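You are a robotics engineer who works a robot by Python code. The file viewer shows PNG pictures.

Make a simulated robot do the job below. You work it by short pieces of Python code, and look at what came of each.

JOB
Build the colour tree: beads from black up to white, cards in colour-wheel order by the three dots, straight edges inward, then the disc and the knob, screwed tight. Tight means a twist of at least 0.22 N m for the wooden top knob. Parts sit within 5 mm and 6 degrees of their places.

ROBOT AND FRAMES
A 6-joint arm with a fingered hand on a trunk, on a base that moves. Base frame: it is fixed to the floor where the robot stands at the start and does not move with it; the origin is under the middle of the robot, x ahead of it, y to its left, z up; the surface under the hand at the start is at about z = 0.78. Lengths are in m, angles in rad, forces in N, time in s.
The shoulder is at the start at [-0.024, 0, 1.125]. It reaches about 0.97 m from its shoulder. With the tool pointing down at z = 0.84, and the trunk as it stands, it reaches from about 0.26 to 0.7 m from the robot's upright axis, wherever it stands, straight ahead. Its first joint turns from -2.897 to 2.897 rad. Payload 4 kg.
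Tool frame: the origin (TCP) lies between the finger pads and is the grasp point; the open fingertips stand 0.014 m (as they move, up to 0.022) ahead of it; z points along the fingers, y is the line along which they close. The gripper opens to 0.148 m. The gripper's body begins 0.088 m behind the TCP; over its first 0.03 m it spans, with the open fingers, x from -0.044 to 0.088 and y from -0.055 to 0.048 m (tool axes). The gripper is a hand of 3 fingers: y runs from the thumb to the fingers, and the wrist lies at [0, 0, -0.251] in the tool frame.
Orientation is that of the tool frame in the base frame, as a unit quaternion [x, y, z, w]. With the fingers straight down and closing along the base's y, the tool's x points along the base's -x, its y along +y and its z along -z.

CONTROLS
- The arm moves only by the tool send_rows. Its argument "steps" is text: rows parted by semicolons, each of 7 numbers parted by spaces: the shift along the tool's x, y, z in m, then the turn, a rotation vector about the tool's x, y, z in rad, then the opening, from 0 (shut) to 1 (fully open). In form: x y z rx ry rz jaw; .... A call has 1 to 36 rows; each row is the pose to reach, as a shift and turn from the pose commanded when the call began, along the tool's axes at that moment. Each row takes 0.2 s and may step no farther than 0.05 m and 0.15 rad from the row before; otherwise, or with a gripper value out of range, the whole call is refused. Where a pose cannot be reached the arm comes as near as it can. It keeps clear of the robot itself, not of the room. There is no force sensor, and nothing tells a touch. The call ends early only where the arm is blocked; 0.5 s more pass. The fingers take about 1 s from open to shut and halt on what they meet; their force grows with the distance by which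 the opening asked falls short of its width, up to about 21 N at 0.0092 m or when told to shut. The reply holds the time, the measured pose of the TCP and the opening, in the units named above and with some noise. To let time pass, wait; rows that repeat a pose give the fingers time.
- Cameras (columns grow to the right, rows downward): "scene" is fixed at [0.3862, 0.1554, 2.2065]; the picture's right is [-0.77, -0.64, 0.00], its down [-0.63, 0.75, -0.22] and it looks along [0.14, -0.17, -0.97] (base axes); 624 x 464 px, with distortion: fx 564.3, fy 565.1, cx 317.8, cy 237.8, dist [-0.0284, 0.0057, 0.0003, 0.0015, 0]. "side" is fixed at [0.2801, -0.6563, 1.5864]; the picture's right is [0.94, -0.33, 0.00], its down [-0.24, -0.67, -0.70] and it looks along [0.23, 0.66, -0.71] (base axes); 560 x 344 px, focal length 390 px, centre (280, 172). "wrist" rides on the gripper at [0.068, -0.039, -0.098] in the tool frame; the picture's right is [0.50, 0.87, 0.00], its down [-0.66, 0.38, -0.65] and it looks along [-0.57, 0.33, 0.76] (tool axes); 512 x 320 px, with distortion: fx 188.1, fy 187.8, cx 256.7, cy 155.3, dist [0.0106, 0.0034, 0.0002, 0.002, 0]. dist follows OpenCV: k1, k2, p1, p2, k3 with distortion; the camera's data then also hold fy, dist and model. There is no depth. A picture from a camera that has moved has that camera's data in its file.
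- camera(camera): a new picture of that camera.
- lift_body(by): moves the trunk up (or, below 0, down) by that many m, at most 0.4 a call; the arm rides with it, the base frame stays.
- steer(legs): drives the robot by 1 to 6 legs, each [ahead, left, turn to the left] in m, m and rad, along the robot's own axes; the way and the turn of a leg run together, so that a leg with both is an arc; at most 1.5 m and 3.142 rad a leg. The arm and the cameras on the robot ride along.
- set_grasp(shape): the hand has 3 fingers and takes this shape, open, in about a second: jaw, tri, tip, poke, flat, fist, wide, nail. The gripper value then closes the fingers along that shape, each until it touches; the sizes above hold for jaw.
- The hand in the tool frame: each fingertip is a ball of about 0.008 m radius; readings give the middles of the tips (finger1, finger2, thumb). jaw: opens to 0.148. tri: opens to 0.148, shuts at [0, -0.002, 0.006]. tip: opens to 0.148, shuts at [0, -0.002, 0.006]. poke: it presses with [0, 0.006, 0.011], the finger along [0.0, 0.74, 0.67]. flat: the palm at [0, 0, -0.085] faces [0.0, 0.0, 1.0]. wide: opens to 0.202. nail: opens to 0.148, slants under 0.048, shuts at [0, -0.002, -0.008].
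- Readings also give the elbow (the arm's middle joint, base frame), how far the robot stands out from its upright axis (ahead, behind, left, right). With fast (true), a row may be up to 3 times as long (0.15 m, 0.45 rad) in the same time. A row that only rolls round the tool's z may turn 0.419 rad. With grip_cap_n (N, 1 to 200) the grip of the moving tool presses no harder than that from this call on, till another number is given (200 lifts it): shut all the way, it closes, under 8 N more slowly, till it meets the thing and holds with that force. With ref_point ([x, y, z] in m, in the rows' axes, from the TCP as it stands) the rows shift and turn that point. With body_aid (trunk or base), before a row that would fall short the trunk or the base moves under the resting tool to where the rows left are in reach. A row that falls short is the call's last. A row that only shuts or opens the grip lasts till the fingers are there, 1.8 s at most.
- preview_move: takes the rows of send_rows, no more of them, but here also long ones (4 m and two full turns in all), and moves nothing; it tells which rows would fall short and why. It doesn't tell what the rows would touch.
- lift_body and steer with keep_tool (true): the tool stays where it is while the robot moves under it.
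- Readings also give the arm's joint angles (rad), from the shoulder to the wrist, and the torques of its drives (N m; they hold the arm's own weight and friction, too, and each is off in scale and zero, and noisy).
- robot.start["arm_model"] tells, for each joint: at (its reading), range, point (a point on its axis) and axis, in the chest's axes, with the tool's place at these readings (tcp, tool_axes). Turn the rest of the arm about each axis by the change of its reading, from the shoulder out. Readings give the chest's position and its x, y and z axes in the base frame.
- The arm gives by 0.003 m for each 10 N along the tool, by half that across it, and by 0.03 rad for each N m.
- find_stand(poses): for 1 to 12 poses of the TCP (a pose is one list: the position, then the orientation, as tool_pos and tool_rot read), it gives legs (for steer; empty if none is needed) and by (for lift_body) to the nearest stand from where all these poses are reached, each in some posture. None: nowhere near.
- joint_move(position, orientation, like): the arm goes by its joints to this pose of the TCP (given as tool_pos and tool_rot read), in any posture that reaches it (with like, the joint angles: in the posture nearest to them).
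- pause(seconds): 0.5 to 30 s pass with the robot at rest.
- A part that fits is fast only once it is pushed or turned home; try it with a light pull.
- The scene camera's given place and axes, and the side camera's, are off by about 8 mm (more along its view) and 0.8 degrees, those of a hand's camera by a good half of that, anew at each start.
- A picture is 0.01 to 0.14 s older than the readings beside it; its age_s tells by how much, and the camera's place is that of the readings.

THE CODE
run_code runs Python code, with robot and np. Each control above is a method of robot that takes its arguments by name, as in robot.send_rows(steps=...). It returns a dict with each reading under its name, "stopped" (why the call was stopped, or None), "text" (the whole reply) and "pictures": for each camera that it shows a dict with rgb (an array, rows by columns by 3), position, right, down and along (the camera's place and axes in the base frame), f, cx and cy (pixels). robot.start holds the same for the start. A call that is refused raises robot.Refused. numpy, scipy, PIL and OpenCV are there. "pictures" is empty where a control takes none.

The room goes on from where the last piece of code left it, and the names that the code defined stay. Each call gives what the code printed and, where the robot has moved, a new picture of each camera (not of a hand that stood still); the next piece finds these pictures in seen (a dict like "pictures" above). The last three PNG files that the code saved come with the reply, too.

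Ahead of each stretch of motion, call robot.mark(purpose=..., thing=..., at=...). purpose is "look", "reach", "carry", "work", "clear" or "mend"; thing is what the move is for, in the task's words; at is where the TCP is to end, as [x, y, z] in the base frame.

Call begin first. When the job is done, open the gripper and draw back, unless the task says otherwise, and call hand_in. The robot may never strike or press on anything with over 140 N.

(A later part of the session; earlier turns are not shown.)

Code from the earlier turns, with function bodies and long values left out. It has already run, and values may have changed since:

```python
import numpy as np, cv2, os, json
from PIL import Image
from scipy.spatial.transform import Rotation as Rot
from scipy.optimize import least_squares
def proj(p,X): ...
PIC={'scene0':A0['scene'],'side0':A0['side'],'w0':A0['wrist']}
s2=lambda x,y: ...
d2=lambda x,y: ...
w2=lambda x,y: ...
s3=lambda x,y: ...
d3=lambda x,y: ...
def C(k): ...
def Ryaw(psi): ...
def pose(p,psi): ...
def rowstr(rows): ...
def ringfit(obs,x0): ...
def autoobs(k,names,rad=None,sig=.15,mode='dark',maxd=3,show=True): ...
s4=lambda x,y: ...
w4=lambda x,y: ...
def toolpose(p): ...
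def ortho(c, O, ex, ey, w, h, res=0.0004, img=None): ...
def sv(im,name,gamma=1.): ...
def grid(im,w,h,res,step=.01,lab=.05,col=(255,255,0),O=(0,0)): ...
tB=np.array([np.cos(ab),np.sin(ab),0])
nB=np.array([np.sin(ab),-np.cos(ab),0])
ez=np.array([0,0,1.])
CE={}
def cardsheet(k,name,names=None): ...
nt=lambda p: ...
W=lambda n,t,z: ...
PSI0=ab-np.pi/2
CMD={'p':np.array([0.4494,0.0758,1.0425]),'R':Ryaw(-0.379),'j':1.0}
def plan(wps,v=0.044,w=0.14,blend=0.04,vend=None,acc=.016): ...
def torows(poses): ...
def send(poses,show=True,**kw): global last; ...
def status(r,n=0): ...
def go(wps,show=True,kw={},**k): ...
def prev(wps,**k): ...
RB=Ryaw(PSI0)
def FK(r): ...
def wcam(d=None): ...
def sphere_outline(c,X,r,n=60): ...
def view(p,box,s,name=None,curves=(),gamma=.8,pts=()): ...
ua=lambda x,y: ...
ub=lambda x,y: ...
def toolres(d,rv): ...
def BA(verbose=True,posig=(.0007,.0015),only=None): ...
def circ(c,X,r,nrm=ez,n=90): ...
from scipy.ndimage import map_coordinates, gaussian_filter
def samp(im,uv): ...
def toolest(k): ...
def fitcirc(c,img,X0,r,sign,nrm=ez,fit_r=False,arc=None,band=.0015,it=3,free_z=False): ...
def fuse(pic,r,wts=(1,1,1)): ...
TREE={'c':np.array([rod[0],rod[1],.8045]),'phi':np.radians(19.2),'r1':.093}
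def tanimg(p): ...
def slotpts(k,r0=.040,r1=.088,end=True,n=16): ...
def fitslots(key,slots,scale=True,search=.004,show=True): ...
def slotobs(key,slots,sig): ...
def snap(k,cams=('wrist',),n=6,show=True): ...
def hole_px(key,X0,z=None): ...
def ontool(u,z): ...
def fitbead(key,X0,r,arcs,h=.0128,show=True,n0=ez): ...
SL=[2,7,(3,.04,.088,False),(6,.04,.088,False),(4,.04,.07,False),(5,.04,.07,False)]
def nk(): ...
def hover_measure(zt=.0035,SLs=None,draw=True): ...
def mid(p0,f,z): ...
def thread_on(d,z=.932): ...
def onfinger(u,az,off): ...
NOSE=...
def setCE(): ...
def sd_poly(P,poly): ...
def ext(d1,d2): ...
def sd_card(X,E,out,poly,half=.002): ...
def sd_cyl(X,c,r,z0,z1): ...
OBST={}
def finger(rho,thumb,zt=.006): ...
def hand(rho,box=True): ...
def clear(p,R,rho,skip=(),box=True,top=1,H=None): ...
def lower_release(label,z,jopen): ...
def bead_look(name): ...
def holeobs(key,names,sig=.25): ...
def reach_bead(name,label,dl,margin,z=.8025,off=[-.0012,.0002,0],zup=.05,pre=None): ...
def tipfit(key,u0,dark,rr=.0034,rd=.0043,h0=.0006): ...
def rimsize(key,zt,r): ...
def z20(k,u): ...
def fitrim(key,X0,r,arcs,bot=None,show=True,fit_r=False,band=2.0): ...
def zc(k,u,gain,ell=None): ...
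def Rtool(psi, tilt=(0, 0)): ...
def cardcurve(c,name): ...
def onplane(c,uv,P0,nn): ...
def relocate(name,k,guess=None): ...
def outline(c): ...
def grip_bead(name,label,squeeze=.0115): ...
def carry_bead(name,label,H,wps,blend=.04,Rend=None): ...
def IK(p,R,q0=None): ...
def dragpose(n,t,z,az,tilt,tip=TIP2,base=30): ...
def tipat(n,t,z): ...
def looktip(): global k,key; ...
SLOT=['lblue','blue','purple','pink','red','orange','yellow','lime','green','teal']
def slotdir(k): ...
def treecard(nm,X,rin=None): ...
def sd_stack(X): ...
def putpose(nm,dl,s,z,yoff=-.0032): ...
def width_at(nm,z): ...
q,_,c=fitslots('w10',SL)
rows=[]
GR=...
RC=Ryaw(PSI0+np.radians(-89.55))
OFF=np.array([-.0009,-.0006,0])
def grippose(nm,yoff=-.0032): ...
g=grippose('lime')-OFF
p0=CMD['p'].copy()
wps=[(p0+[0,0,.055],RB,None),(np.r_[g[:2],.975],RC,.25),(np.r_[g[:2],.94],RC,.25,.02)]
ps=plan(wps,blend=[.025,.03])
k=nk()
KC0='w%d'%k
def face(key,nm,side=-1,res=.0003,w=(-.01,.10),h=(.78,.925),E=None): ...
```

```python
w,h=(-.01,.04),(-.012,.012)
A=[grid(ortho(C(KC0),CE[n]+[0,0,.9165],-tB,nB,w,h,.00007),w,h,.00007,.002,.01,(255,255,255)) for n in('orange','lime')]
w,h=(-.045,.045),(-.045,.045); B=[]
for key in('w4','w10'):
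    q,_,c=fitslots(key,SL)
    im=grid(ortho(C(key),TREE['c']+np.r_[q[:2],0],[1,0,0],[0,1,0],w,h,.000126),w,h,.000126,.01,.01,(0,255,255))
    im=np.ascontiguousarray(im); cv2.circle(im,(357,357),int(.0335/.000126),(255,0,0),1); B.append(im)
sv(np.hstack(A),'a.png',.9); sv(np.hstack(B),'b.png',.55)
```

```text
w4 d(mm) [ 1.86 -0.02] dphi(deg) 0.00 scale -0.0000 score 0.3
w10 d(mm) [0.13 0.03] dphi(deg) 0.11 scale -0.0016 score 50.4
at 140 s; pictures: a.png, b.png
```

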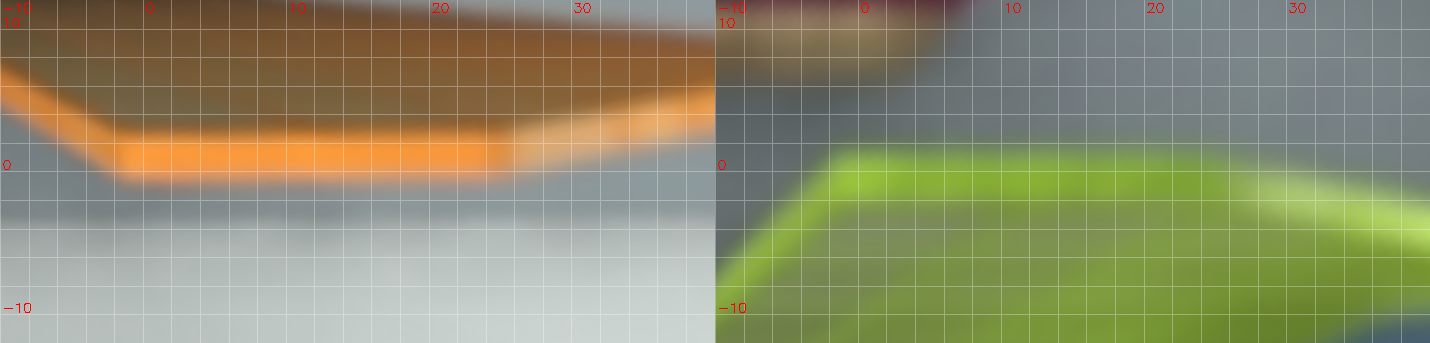

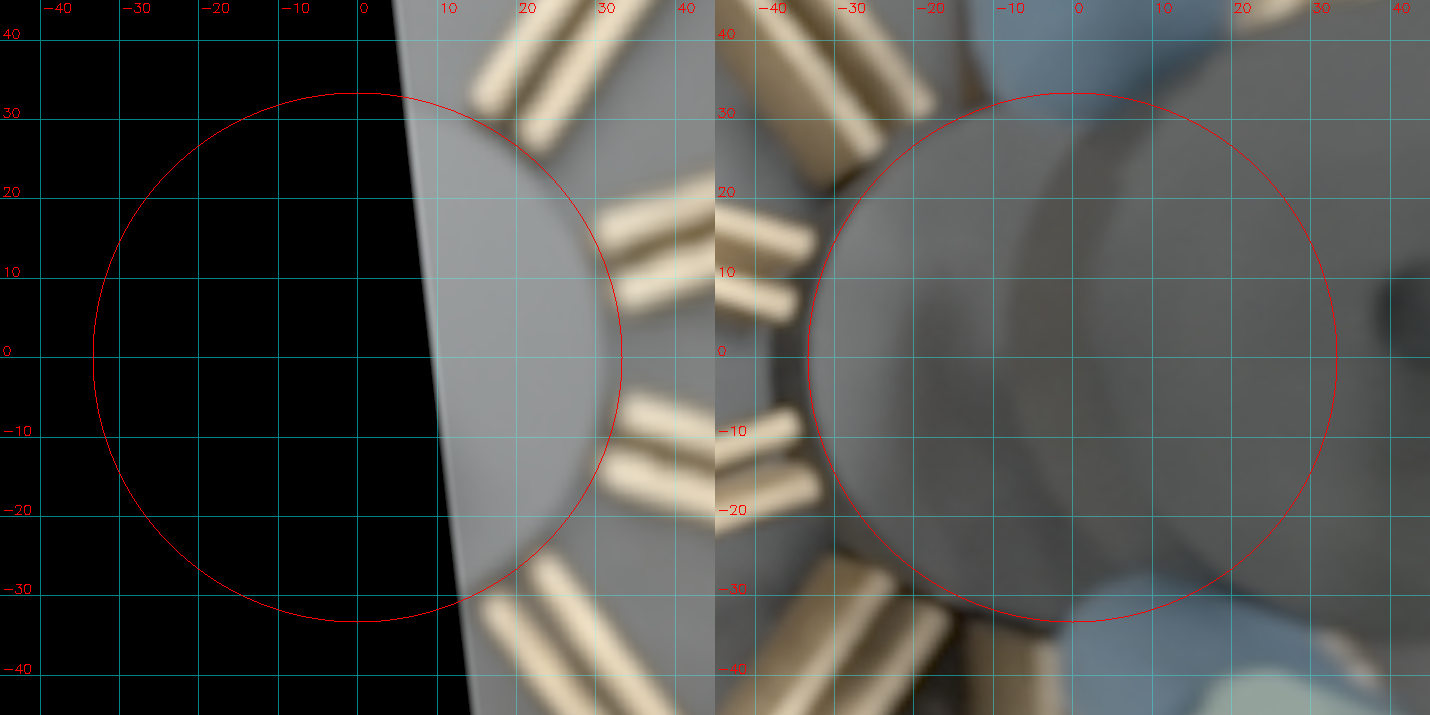

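```python
for n in CE: CE[n]=CE[n]+.0013*tB
g=grippose('lime')-np.array([-.0003,-.0017,-.001])
robot.mark(purpose='reach',thing='lime card',at=list(g))
go([(g,RC,.22,.02)])
send([(g,RC,0.)])
k=nk(); snap(k,('wrist','side')); KG='w%d'%k
view(PIC[KG],(170,50,350,200),5,'a.png',[cardcurve(C(KG),'lime')],.7);print(toolest(KG)[0]-grippose('lime'))
```

```text
t=140.9 rows=3 cmd [0.5714 0.1442 0.9075] read-cmd [-0.2 -1.2  0.4] rot [ 4. -2. -1.]
   grip 0.032 tips [[0.0205, 0.0122, 0.0059], [-0.0196, 0.0114, 0.0054], [0.0004, -0.0224, 0.0059]] tq [-0.56, -16.06, 0.62, -5.13, -0.05, -0.19, 0.04] q [-0.195, 0.449, 0.0, 1.948, -0.038, 0.614, 0.251] trunk [-0.275, 0.042]
t=142.4 rows=1 cmd [0.5714 0.1442 0.9075] read-cmd [ 0.2 -1.5  0.8] rot [ 4. -2. -1.]
   grip 0.0017 tips [[0.0077, 0.0057, 0.0056], [-0.0051, 0.0048, 0.0056], [0.0004, -0.0101, 0.0059]] tq [-0.21, -15.81, 0.61, -5.18, 0.06, -0.16, 0.03] q [-0.195, 0.449, 0.0, 1.946, -0.038, 0.616, 0.25] trunk [-0.275, 0.042]
fused-cmd [-0.1 -1.2 -0.8] [ 3.5 -1.8 -1.7]
[0.0002 0.0005 0.0002]
at 142 s; pictures: scene, wrist, side, a.png
```

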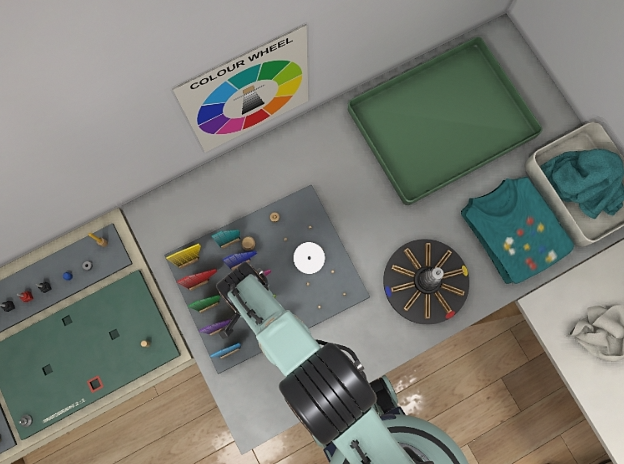

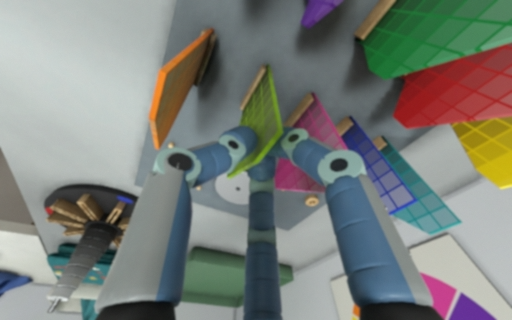

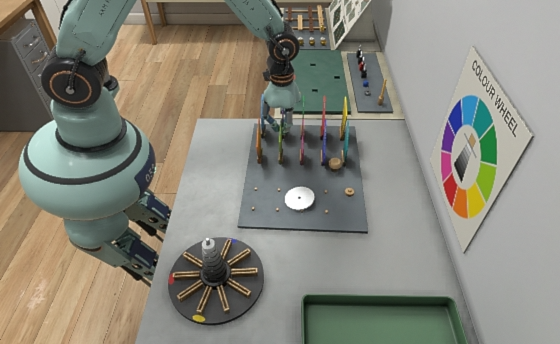

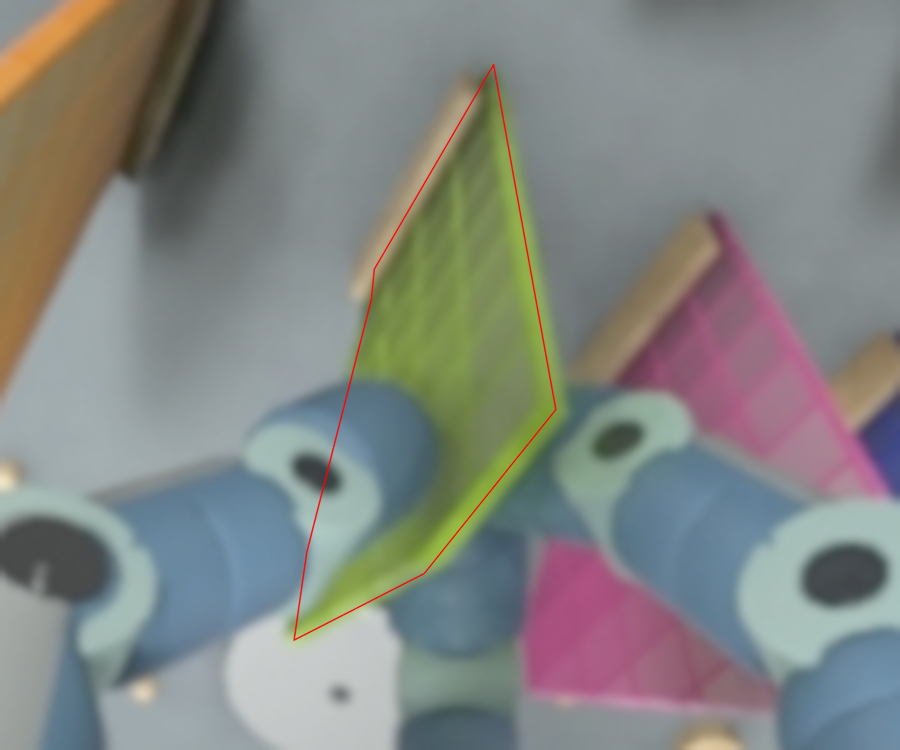

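```python
p0=CMD['p'].copy(); del OBST['lime']
pp,Rp=putpose('lime',-90,.028,.935)
robot.mark(purpose='carry',thing='lime card',at=list(pp))
R1=Ryaw(PSI0+np.radians(-80))
go([(p0+[0,0,.035],RC,None,.02),(p0-.05*tB+[0,0,.075],R1,None)],blend=[.012])
k=nk(); snap(k,('wrist','side')); KL='w%d'%k
view(PIC[KL],(170,50,350,200),5,'a.png',[],.7);
```

```text
t=143.9 rows=5 cmd [0.5514 0.0984 0.9825] read-cmd [ 1.  -1.9 -0.3] rot [-3.  0. -1.]
   grip 0.0014 tips [[0.0071, 0.0045, 0.0048], [-0.0047, 0.005, 0.0053], [-0.0002, -0.0085, 0.0055]] tq [-0.19, -14.04, 0.62, -6.08, 0.0, -0.09, 0.03] q [-0.091, 0.291, 0.0, 1.936, -0.019, 0.782, -0.038] trunk [-0.275, 0.042]
fused-cmd [ 0.6 -1.6 -0.5] [-1.2  0.5 -0.6]
at 144 s; pictures: scene, wrist, side, a.png
```

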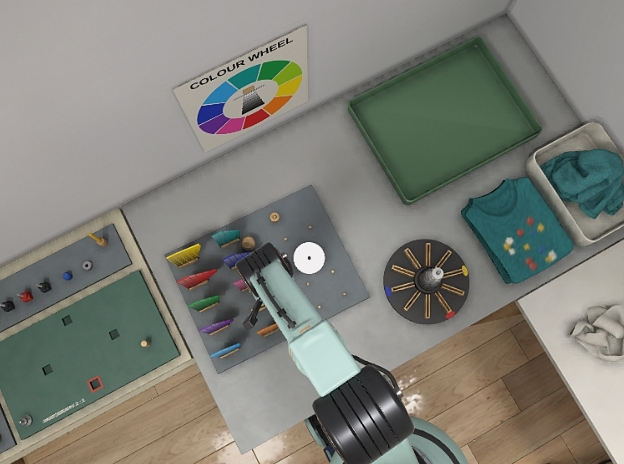

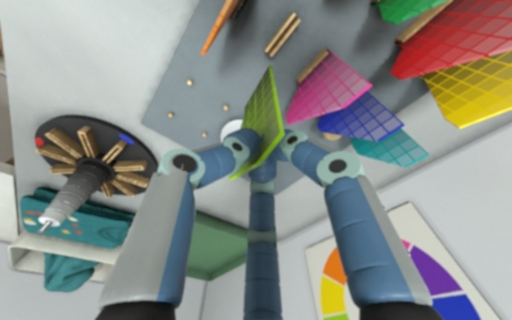

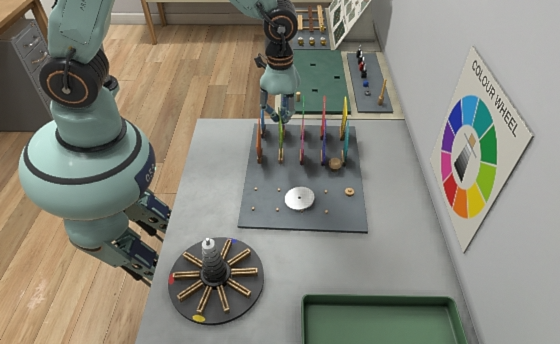

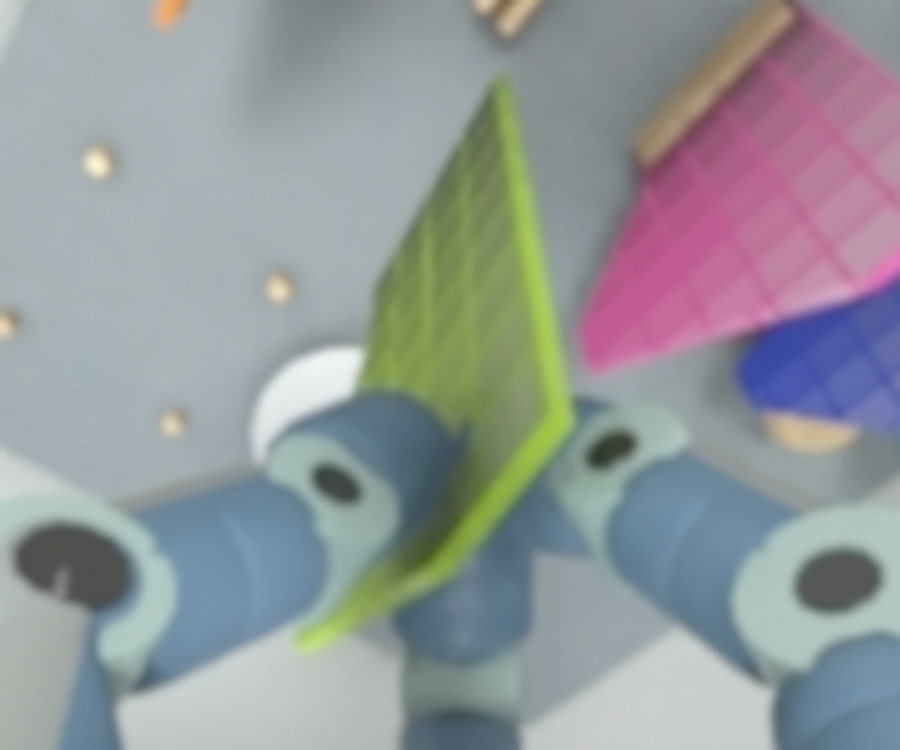

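```python
from scipy.ndimage import gaussian_filter1d
HC=.129; WF=.0548; WT=.0274; TH=.00175
def cardV(nm):
    w,z0,z1=NOSE[nm]; return np.array([(0,0),(WF,0),(WF,.0245),(w,z0-.7875),(w,z1-.7875),(WT,HC),(0,HC)])
def cardpts(O,Rc,sz,y): sz=np.atleast_2d(sz); return O+np.outer(sz[:,0],Rc[:,0])+np.outer(sz[:,1],Rc[:,2])+np.outer(np.broadcast_to(y,len(sz)),Rc[:,1])
def silh(cam,O,Rc,V):
    cp=Rc.T@(np.array(cam['position'])-O); near=np.sign(cp[1])*TH; out=[]
    for i in range(len(V)):
        a,b=V[i],V[(i+1)%len(V)]; d=b-a; n=np.array([d[1],-d[0]])
        out.append(-near if n@(cp[[0,2]]-a)>0 else near)
    return out
def wire(cam,O,Rc,V):
    o=np.vstack([V,V[:1]]); o=np.vstack([np.linspace(a,b,8) for a,b in zip(o[:-1],o[1:])]); return [proj(cam,cardpts(O,Rc,o,y)) for y in(-TH,TH)]
def edgepos(img,u,nrm,L=3.,):
    ts=np.arange(-L,L+1e-6,.1); P=u[None]+ts[:,None]*nrm[None]; tg=np.array([-nrm[1],nrm[0]])
    pr=np.mean([np.stack([map_coordinates(img[...,c],[(P+e*tg)[:,1],(P+e*tg)[:,0]],order=3,prefilter=False,mode='nearest') for c in range(3)],1) for e in(-.7,0,.7)],0)
    g=np.gradient(gaussian_filter1d(pr,3,axis=0),axis=0)*10; m=np.linalg.norm(g,axis=1); 
    i=np.argmax(m*np.exp(-.5*(ts/(L*.9))**2))
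    while 0<i<len(m)-1 and (m[i+1]>m[i] or m[i-1]>m[i]): i+=1 if m[i+1]>m[i] else -1
    return ts[i],(m[i] if 0<i<len(m)-1 else 0)
from scipy.ndimage import spline_filter
def spl(key):
    if 'spl' not in PIC[key]: PIC[key]['spl']=np.stack([spline_filter(PIC[key]['f32'][...,c].astype(float),3,mode='nearest') for c in range(3)],-1)
    return PIC[key]['spl']
RCT=np.array([[-1.,0,0],[0,1,0],[0,0,-1]])   # card axes (out, normal, up) in tool
def inhand(nm,x):
    s,d=GR[nm]; Rx=Rot.from_rotvec(x[3:6]).as_matrix(); G=np.array([0,-.0025,.006])
    return G+x[:3]+Rx@np.array([s,0,HC-d]),Rx@RCT
def fitcard(key,nm,x0=None,edges={0:(.06,.94),1:(.1,.9),2:(.03,.25),4:(.1,.8),5:(.1,.9),6:(.05,.95)},sig=(.002,.001,.0012,.03,.02,.03),show=True,wts={}):
    m=wcam(); img=spl(key); V=cardV(nm); x=np.zeros(6) if x0 is None else x0.copy(); xp=x.copy(); sig=np.array(sig)
    for it in range(4):
        O,Rc=inhand(nm,x); ys=silh(m,O,Rc,V); S=[]
        for i,(f0,f1) in edges.items():
            a,b=V[i],V[(i+1)%len(V)]; ua,ub=proj(m,cardpts(O,Rc,[a,b],ys[i])); n=max(2,int(np.linalg.norm(ub-ua)*(f1-f0)/1.5))
            for f in np.linspace(f0,f1,n):
                sz=a+(b-a)*f; u,u2=proj(m,cardpts(O,Rc,[sz,sz+(b-a)*.01],ys[i])); t=(u2-u)/np.linalg.norm(u2-u); nr=np.array([t[1],-t[0]])
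                if nr@(u-proj(m,cardpts(O,Rc,[(.025,.08)],0))[0])<0: nr=-nr
                e,g=edgepos(img,u,nr,2.5 if it==0 else 1.5)
                if g>4: S.append((i,sz,ys[i],u+e*nr,nr,min(1,g/15)*wts.get(i,1)))
        SZ=np.array([s_[1] for s_ in S]);Y=np.array([s_[2] for s_ in S]);U=np.array([s_[3] for s_ in S]);N=np.array([s_[4] for s_ in S]);Wt=np.array([s_[5] for s_ in S]);I=np.array([s_[0] for s_ in S])
        def res(x): O,Rc=inhand(nm,x); return ((proj(m,cardpts(O,Rc,SZ,Y))-U)*N).sum(1)
        r=least_squares(lambda x:np.r_[res(x)*Wt/.6,(x-xp)/sig],x,loss='soft_l1',x_scale=sig); x=r.x
    O,Rc=inhand(nm,x); rr=res(x); cov=np.linalg.inv(r.jac.T@r.jac)
    if show:
        print(key,nm,'shift',(x[:3]*1e3).round(2),'rot deg',np.degrees(x[3:]).round(2),'sd',(np.sqrt(np.diag(cov))*[1e3,1e3,1e3,57,57,57]).round(2),'res',{i:(round(rr[I==i].mean(),2),round(rr[I==i].std(),2)) for i in edges if (I==i).any()})
        print('   foot corners in tool',(cardpts(O,Rc,[(0,0),(WF,0)],0)*1e3).round(2).tolist())
        im=view(PIC[key],(205,45,315,195),7,None,wire(m,O,Rc,V),.7); im2=view(PIC[key],(205,45,315,195),7,None,[],.7,list(U)); Image.fromarray(np.hstack([im,im2])).save('a.png')
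    return x
xg=fitcard(KG,'lime',edges={5:(.1,.9),6:(.05,.85),1:(.75,.95),2:(.03,.2),4:(.1,.8)}); Image.open('a.png').save('b.png')
xl=fitcard(KL,'lime')
```

```text
w62 lime shift [-1.73  0.17  3.01] rot deg [ 0.23 -0.05 -0.05] sd [0.54 0.41 0.82 0.51 0.54 0.77] res {5: (np.float64(-0.04), np.float64(0.05)), 6: (np.float64(0.03), np.float64(0.11)), 1: (np.float64(-0.1), np.float64(0.1)), 2: (np.float64(0.23), np.float64(0.18)), 4: (np.float64(0.07), np.float64(0.31))}
   foot corners in tool [[26.17, -2.81, 122.03], [-28.63, -2.75, 121.98]]
w63 lime shift [-1.94  1.12  1.08] rot deg [-0.91 -0.52  0.15] sd [0.39 0.38 0.73 0.14 0.19 0.25] res {0: (np.float64(0.01), np.float64(0.13)), 1: (np.float64(-0.04), np.float64(0.14)), 2: (np.float64(0.14), np.float64(0.23)), 4: (np.float64(0.11), np.float64(0.22)), 5: (np.float64(-0.05), np.float64(0.17)), 6: (np.float64(0.02), np.float64(0.11))}
   foot corners in tool [[25.04, 0.49, 120.31], [-29.76, 0.35, 119.82]]
at 144 s; pictures: b.png, a.png
```

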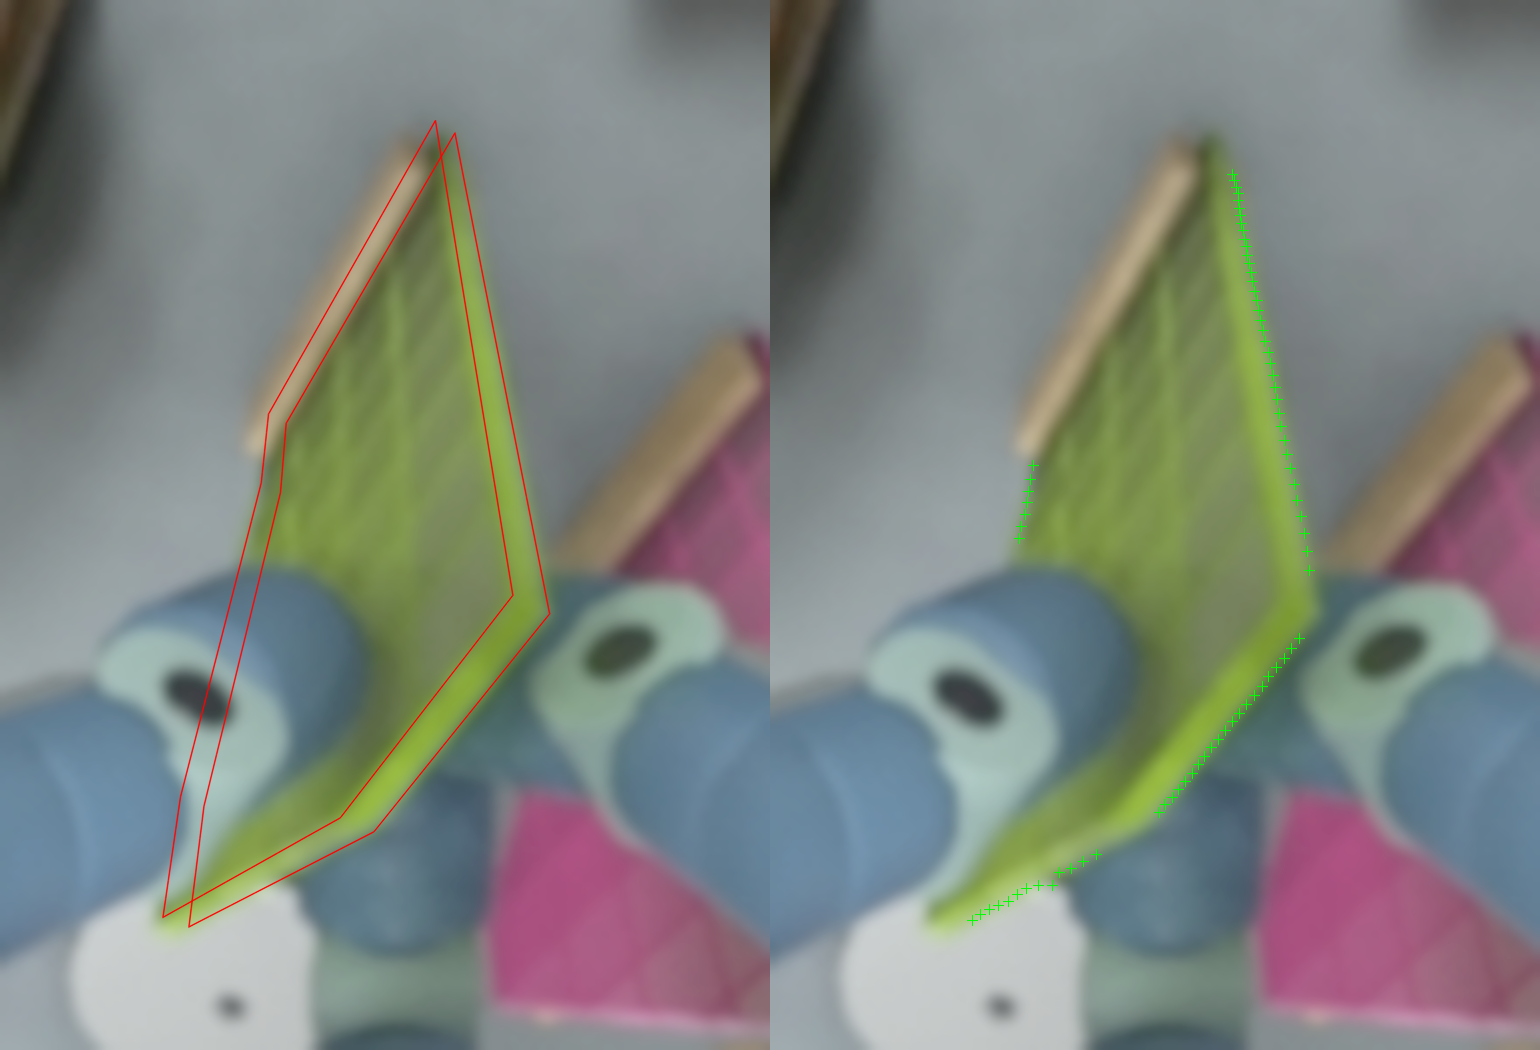

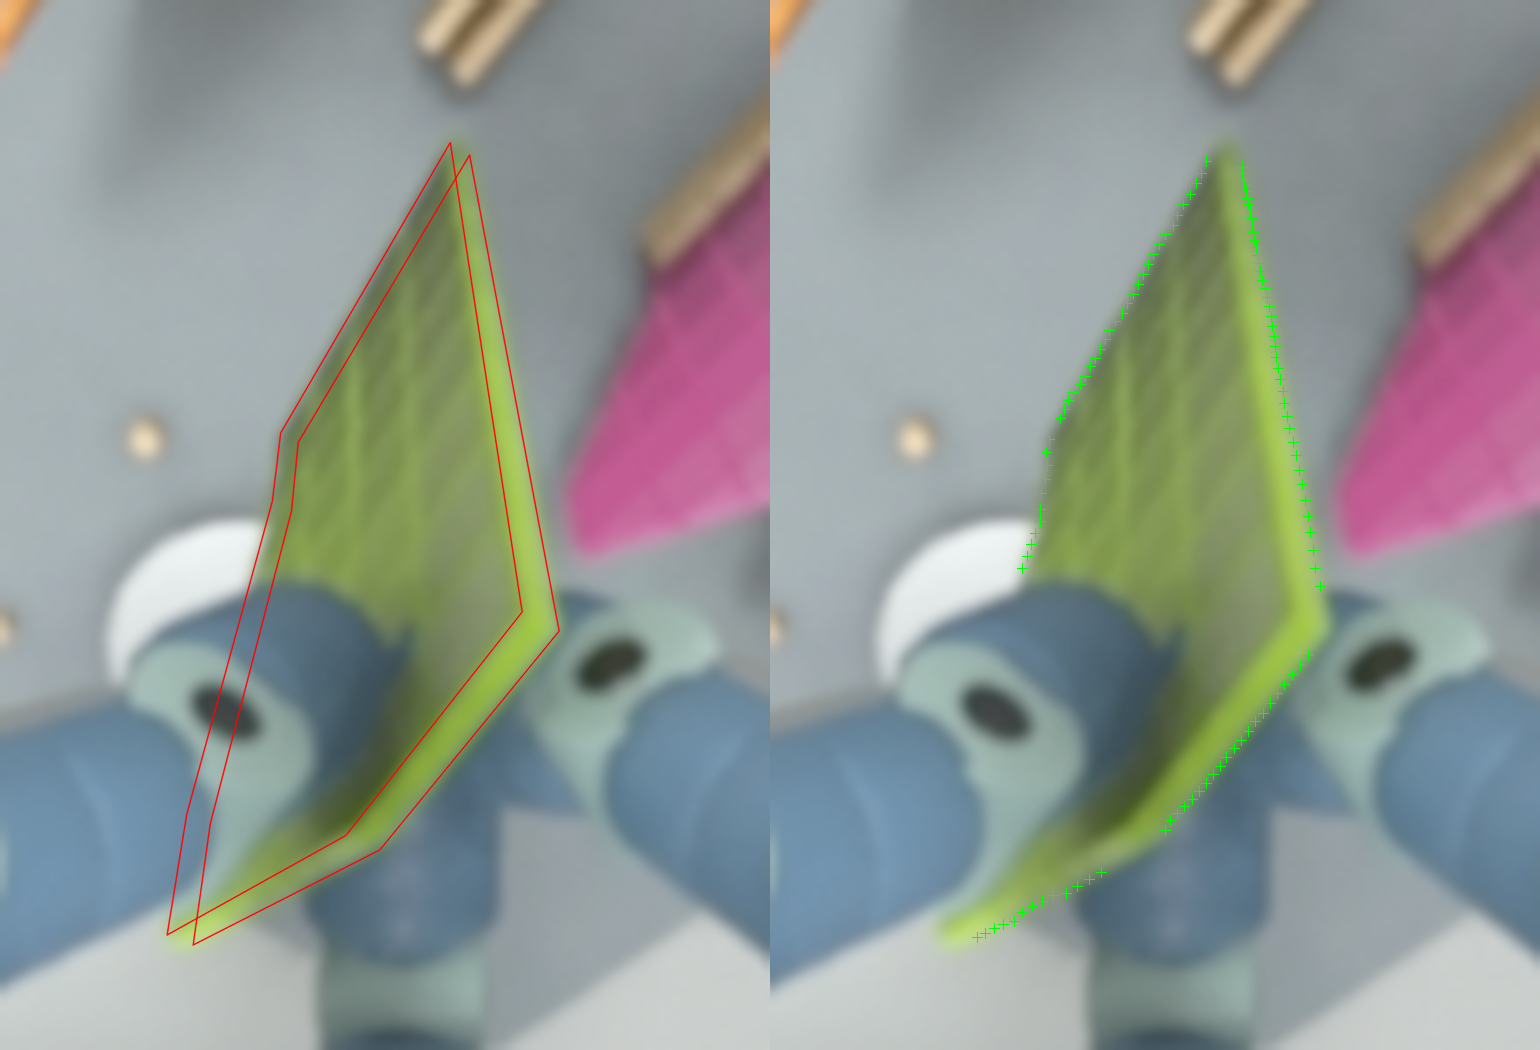

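```python
RIN=.0348; PLACED=[]; ZS=.807
def slotpose(nm,x,zfoot,extra=None):
    u=slotdir(SLOT.index(nm)); Rw=np.c_[u,np.cross(ez,u),ez]
    if extra is not None: Rw=Rw@Rot.from_rotvec(extra).as_matrix()
    O,Rc=inhand(nm,x); R=Rw@Rc.T; mw=np.r_[TREE['c'][:2],zfoot]+(RIN+WF/2)*u; return mw-R@cardpts(O,Rc,[(WF/2,0)],0)[0],R
def carryclear(nm,x,ps,skip=()):
    V=cardV(nm); o=np.vstack([V,V[:1]]); o=np.vstack([np.linspace(a,b,10) for a,b in zip(o[:-1],o[1:])]); O,Rc=inhand(nm,x); Pc=cardpts(O,Rc,o,0); Hh,_=hand(.011); P=np.vstack([np.c_[Pc,np.full(len(Pc),TH)],Hh]); out={}
    fs={k:f for k,f in OBST.items() if k not in skip}; fs['stack']=sd_stack
    for n in PLACED: fs['tree_'+n]=(lambda X,n=n:treecard(n,X))
    pr=(CMD['p'],CMD['R'])
    for i,(p,R,j) in enumerate(ps):
        for f_ in(.5,1):
            pp=pr[0]+(p-pr[0])*f_; RR=pr[1]@Rot.from_rotvec(f_*Rot.from_matrix(pr[1].T@R).as_rotvec()).as_matrix(); X=pp+P[:,:3]@RR.T
            for k,f in fs.items():
                d=(f(X)-P[:,3]).min()
                if d<out.get(k,(9,))[0]: out[k]=(d,i)
        pr=(p,R)
    return sorted([(round(float(d*1e3),1),k,i) for k,(d,i) in out.items()])[:4]
ph,Rh=slotpose('lime',xl,.813); OFFT=np.array([-.0008,-.0008,-.0006]); ph=ph-OFFT
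robot.mark(purpose='carry',thing='lime card',at=list(ph))
wps=[(np.r_[ph[:2]+[.03,0],1.06],Rh,None),(np.r_[ph[:2],.99],Rh,None),(ph,Rh,None,.025)]
ps=plan(wps,blend=[.06,.03]); print(len(ps),carryclear('lime',xl,ps))
```

```text
15 [(4.9, 'stack', 14), (50.4, 'orange', 1), (54.9, 'pink', 0), (58.2, 'rack_lime', 0)]
at 144 s; pictures: none, as the robot has not moved
```

```python
send(ps)
k=nk(); snap(k,('wrist','side','scene')); KH='w%d'%k
xh=fitcard(KH,'lime',xl)
view(PIC[KH],(160,0,360,200),5,'b.png',[],.6);
```

```text
t=147.2 rows=15 cmd [ 0.2996 -0.236   0.9337] read-cmd [-2.1 -4.3  0.5] rot [-3.  4.  0.]
   grip 0.0014 tips [[0.0071, 0.0045, 0.0048], [-0.0047, 0.005, 0.0053], [-0.0002, -0.0085, 0.0055]] tq [2.4, -17.64, 0.66, -5.57, 0.03, -0.17, -0.02] q [0.822, 0.515, 0.0, 1.787, 0.119, 0.766, -1.309] trunk [-0.275, 0.042]
fused-cmd [-1.9 -2.9 -0.5] [-2.   3.3  0.2]
w64 lime shift [-2.23  1.9   2.23] rot deg [-0.77 -1.03  0.27] sd [0.41 0.42 0.79 0.15 0.27 0.27] res {0: (np.float64(-0.05), np.float64(0.28)), 1: (np.float64(0.18), np.float64(0.33)), 2: (np.float64(0.2), np.float64(0.17)), 4: (np.float64(0.03), np.float64(0.26)), 5: (np.float64(-0.01), np.float64(0.14)), 6: (np.float64(0.12), np.float64(0.62))}
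   foot corners in tool [[23.73, 1.05, 121.71], [-31.07, 0.79, 120.72]]
at 147 s; pictures: scene, wrist, side, a.png, b.png
```

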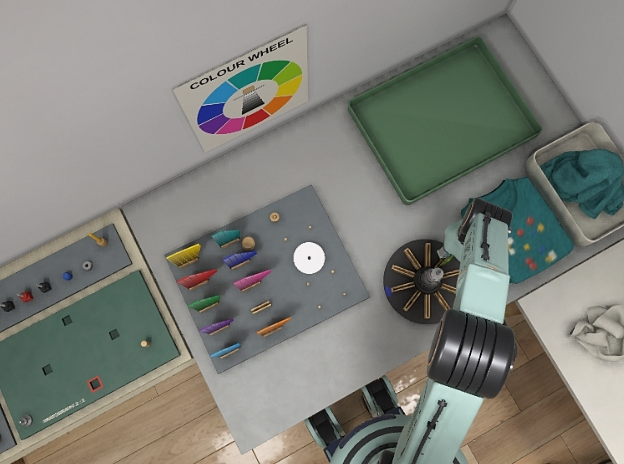

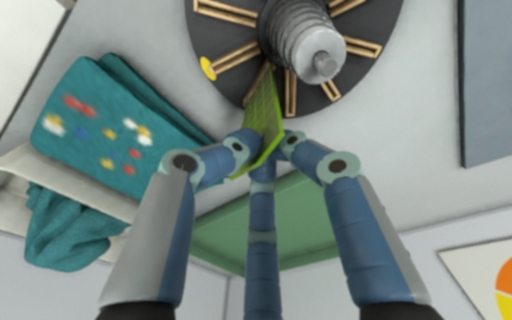

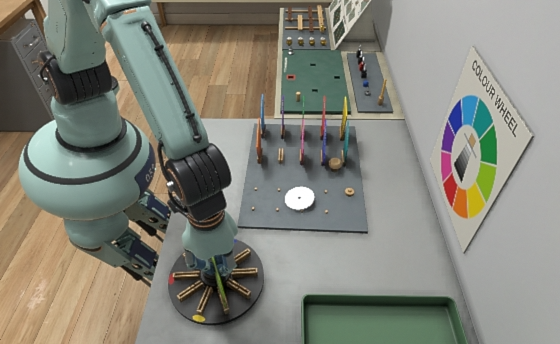

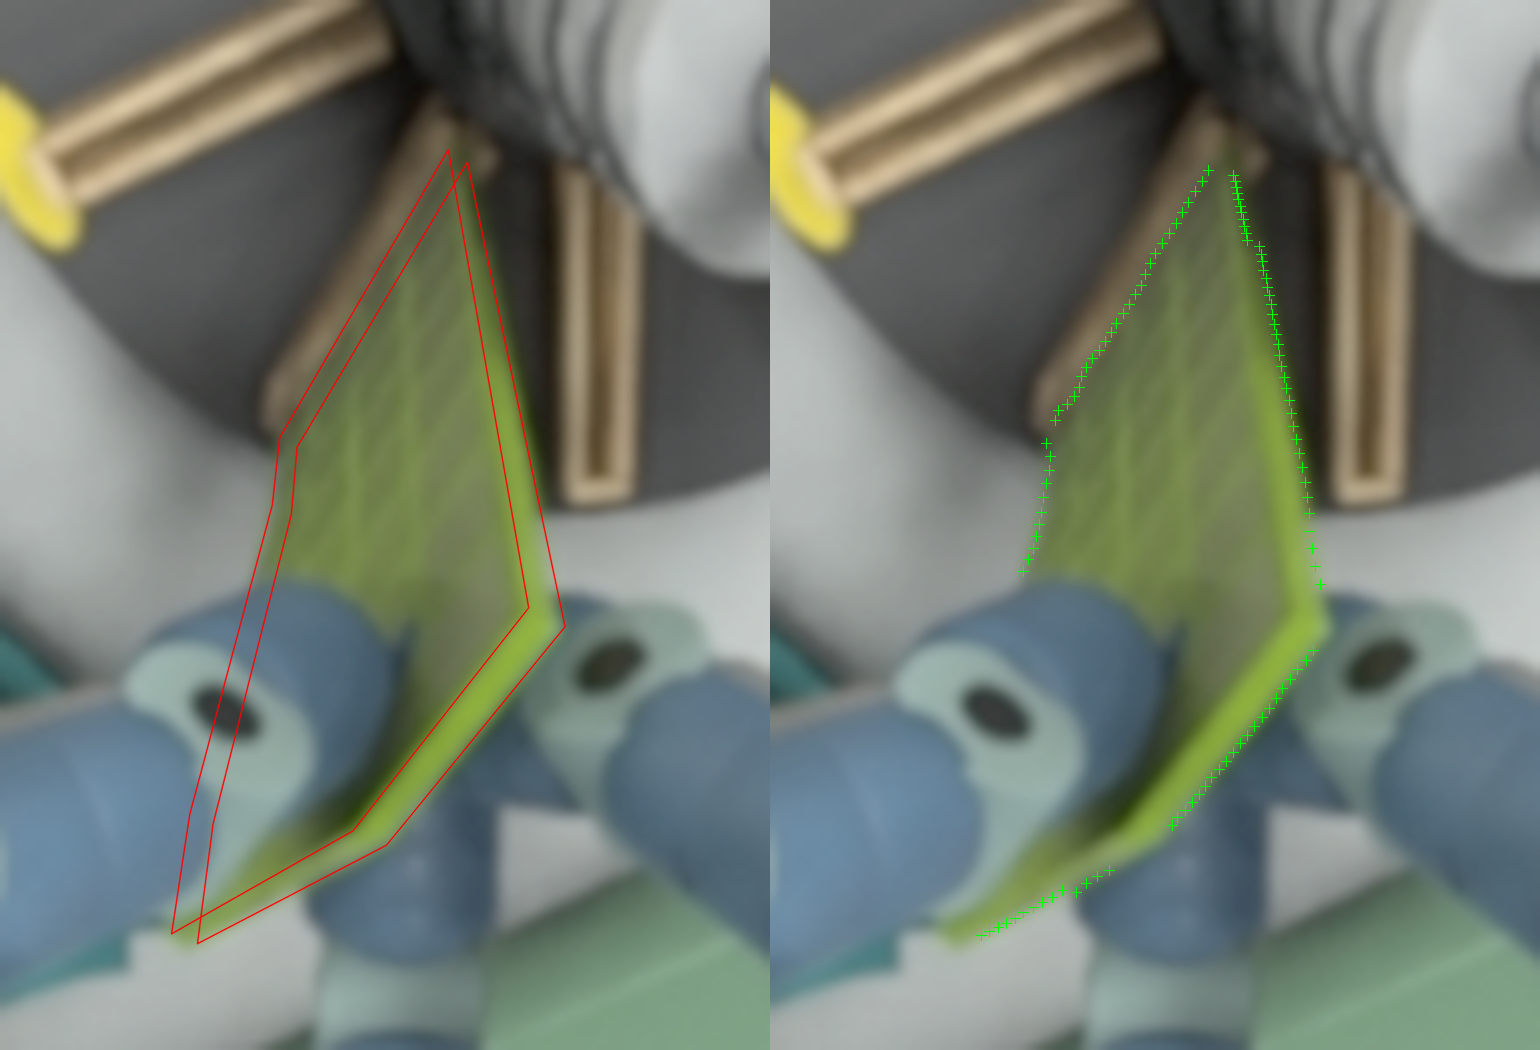

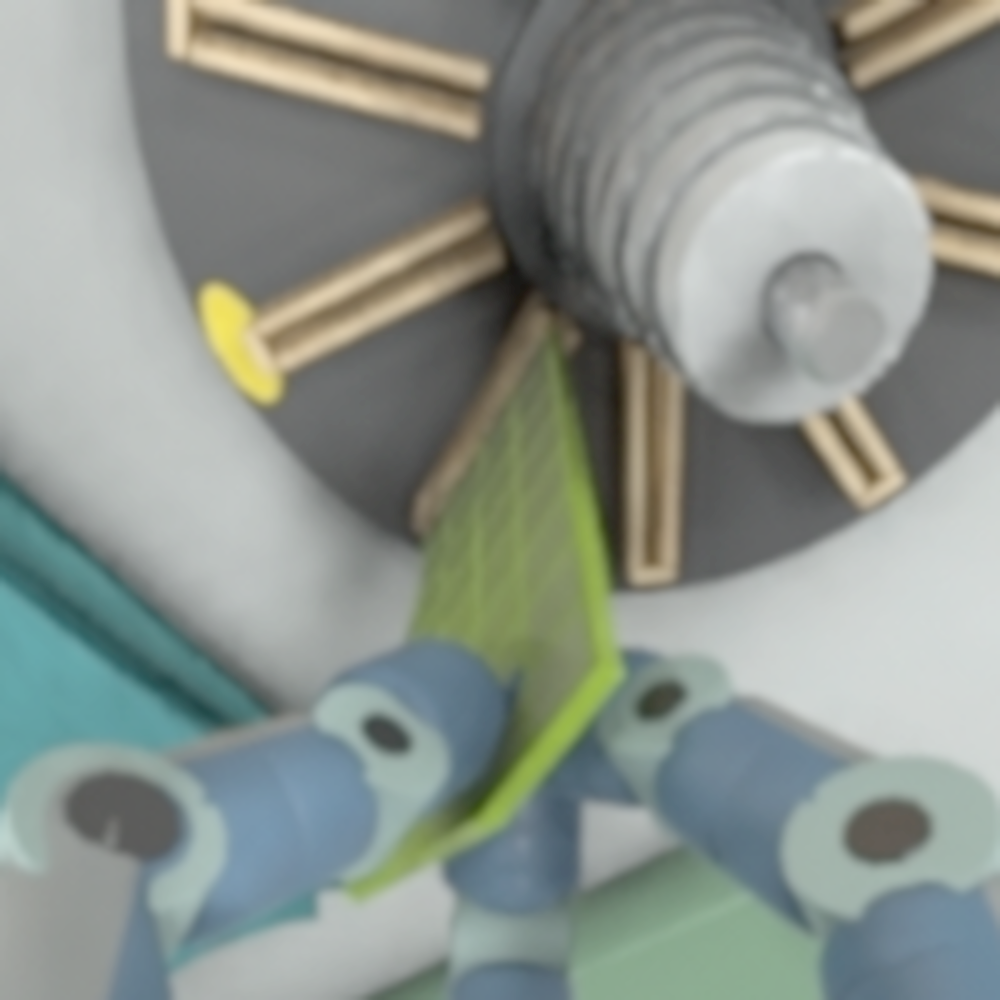

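```python
def spl(key,g=None):
    g=GAM[0] if g is None else g
    if PIC[key].get('splg')!=g:
        im=255*(PIC[key]['f32'].astype(float)/255)**g; PIC[key]['spl']=np.stack([spline_filter(im[...,c],3,mode='nearest') for c in range(3)],-1); PIC[key]['splg']=g
    return PIC[key]['spl']
GAM=[1.]
for g_ in(1.,2.2):
    GAM[0]=g_; print('gamma',g_)
    a_=fitcard(KL,'lime'); b_=fitcard(KH,'lime',edges={0:(.06,.94),1:(.1,.9),2:(.03,.25),4:(.1,.8),5:(.1,.9),6:(.05,.75)})
SL7=[5,6,8,(9,.07,.088,True)]
q,X,c=fitslots(KH,SL7); q2,_,_=fitslots(KH,SL7,scale=False)
def footrel(key,nm,x,q):
    p,R=toolest(key); O,Rc=inhand(nm,x); F=p+cardpts(O,Rc,[(0,0),(WF,0)],0)@R.T
    a=TREE['phi']+q[2]+np.radians(36*SLOT.index(nm)); u=np.array([np.cos(a),np.sin(a),0]); B=np.c_[u,np.cross(ez,u),ez]
    # a scale error is a height error of the tree
    cpos=C(key)['position']; ct=TREE['c']+np.r_[q[:2],0]; ct=cpos+(ct-cpos)/(1+q[3])
    return (F-ct)@B, B.T@R@Rc
for x_ in(xl,a_,b_):
    for q_ in(q,q2):
        F,Rr=footrel(KH,'lime',x_,q_); print((F*1e3).round(2).tolist(),np.degrees(Rot.from_matrix(Rr).as_rotvec()).round(2))
ks='side'+KH[1:]; p,R=toolest(KH); O,Rc=inhand('lime',xl)
def slotwire(cam,k):
    u=slotdir(k);v=np.cross(ez,u); return [(proj(cam,[TREE['c']+r*u+s*v for r in(.036,.09)]),(0,255,255)) for s in(-.004,.004)]
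a=view(PIC[ks],(195,250,245,325),12,None,wire(C(ks),p+R@O,R@Rc,cardV('lime'))+slotwire(C(ks),7)+slotwire(C(ks),6)+slotwire(C(ks),8),.7); b=view(PIC[ks],(195,250,245,325),12,None,[],.7); Image.fromarray(np.hstack([a,b])).save('a.png')
```

```text
gamma 1.0
w63 lime shift [-1.94  1.12  1.08] rot deg [-0.91 -0.52  0.15] sd [0.39 0.38 0.73 0.14 0.19 0.25] res {0: (np.float64(0.01), np.float64(0.13)), 1: (np.float64(-0.04), np.float64(0.14)), 2: (np.float64(0.14), np.float64(0.23)), 4: (np.float64(0.11), np.float64(0.22)), 5: (np.float64(-0.05), np.float64(0.17)), 6: (np.float64(0.02), np.float64(0.11))}
   foot corners in tool [[25.04, 0.49, 120.31], [-29.76, 0.35, 119.82]]
w64 lime shift [-0.09  1.09  0.75] rot deg [ 1.23  1.33 -2.79] sd [0.39 0.43 0.79 0.17 0.33 0.38] res {0: (np.float64(-0.02), np.float64(0.6)), 1: (np.float64(-0.33), np.float64(0.73)), 2: (np.float64(0.66), np.float64(0.05)), 4: (np.float64(-0.0), np.float64(0.26)), 5: (np.float64(0.02), np.float64(0.29)), 6: (np.float64(0.13), np.float64(0.55))}
   foot corners in tool [[30.44, -5.26, 119.03], [-24.28, -2.61, 120.33]]
gamma 2.2
w63 lime shift [-1.32  0.5   0.01] rot deg [-0.93 -0.49  0.04] sd [0.35 0.34 0.66 0.12 0.19 0.24] res {0: (np.float64(0.02), np.float64(0.1)), 1: (np.float64(-0.15), np.float64(0.1)), 2: (np.float64(0.01), np.float64(0.21)), 4: (np.float64(0.1), np.float64(0.32)), 5: (np.float64(-0.06), np.float64(0.12)), 6: (np.float64(-0.0), np.float64(0.11))}
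   foot corners in tool [[25.72, -0.14, 119.23], [-29.08, -0.19, 118.76]]
w64 lime shift [-0.73  1.07  1.01] rot deg [ 0.69  0.43 -2.17] sd [0.44 0.46 0.87 0.21 0.35 0.43] res {0: (np.float64(-0.1), np.float64(0.47)), 1: (np.float64(0.13), np.float64(0.81)), 2: (np.float64(0.47), np.float64(0.07)), 4: (np.float64(0.04), np.float64(0.2)), 5: (np.float64(-0.02), np.float64(0.23)), 6: (np.float64(0.14), np.float64(0.49))}
   foot corners in tool [[28.07, -3.86, 119.78], [-26.69, -1.79, 120.2]]
w64 d(mm) [-0.56 -0.2 ] dphi(deg) 0.20 scale -0.0050 score 49.1
w64 d(mm) [-0.52 -0.15] dphi(deg) 0.19 scale 0.0000 score 48.7
[[36.9, -1.3, 7.24], [91.7, -1.48, 7.35]] [-0.19 -0.11 -0.19]
[[36.98, -1.12, 6.13], [91.78, -1.29, 6.23]] [-0.19 -0.11 -0.18]
[[36.23, -1.91, 8.34], [91.03, -2.0, 8.42]] [-0.17 -0.08 -0.09]
[[36.31, -1.74, 7.22], [91.11, -1.81, 7.3]] [-0.17 -0.08 -0.07]
[[33.87, -5.64, 7.88], [88.62, -3.63, 7.03]] [-1.79  0.86  2.12]
[[33.95, -5.47, 6.76], [88.71, -3.44, 5.91]] [-1.79  0.86  2.13]
at 147 s; pictures: a.png
```

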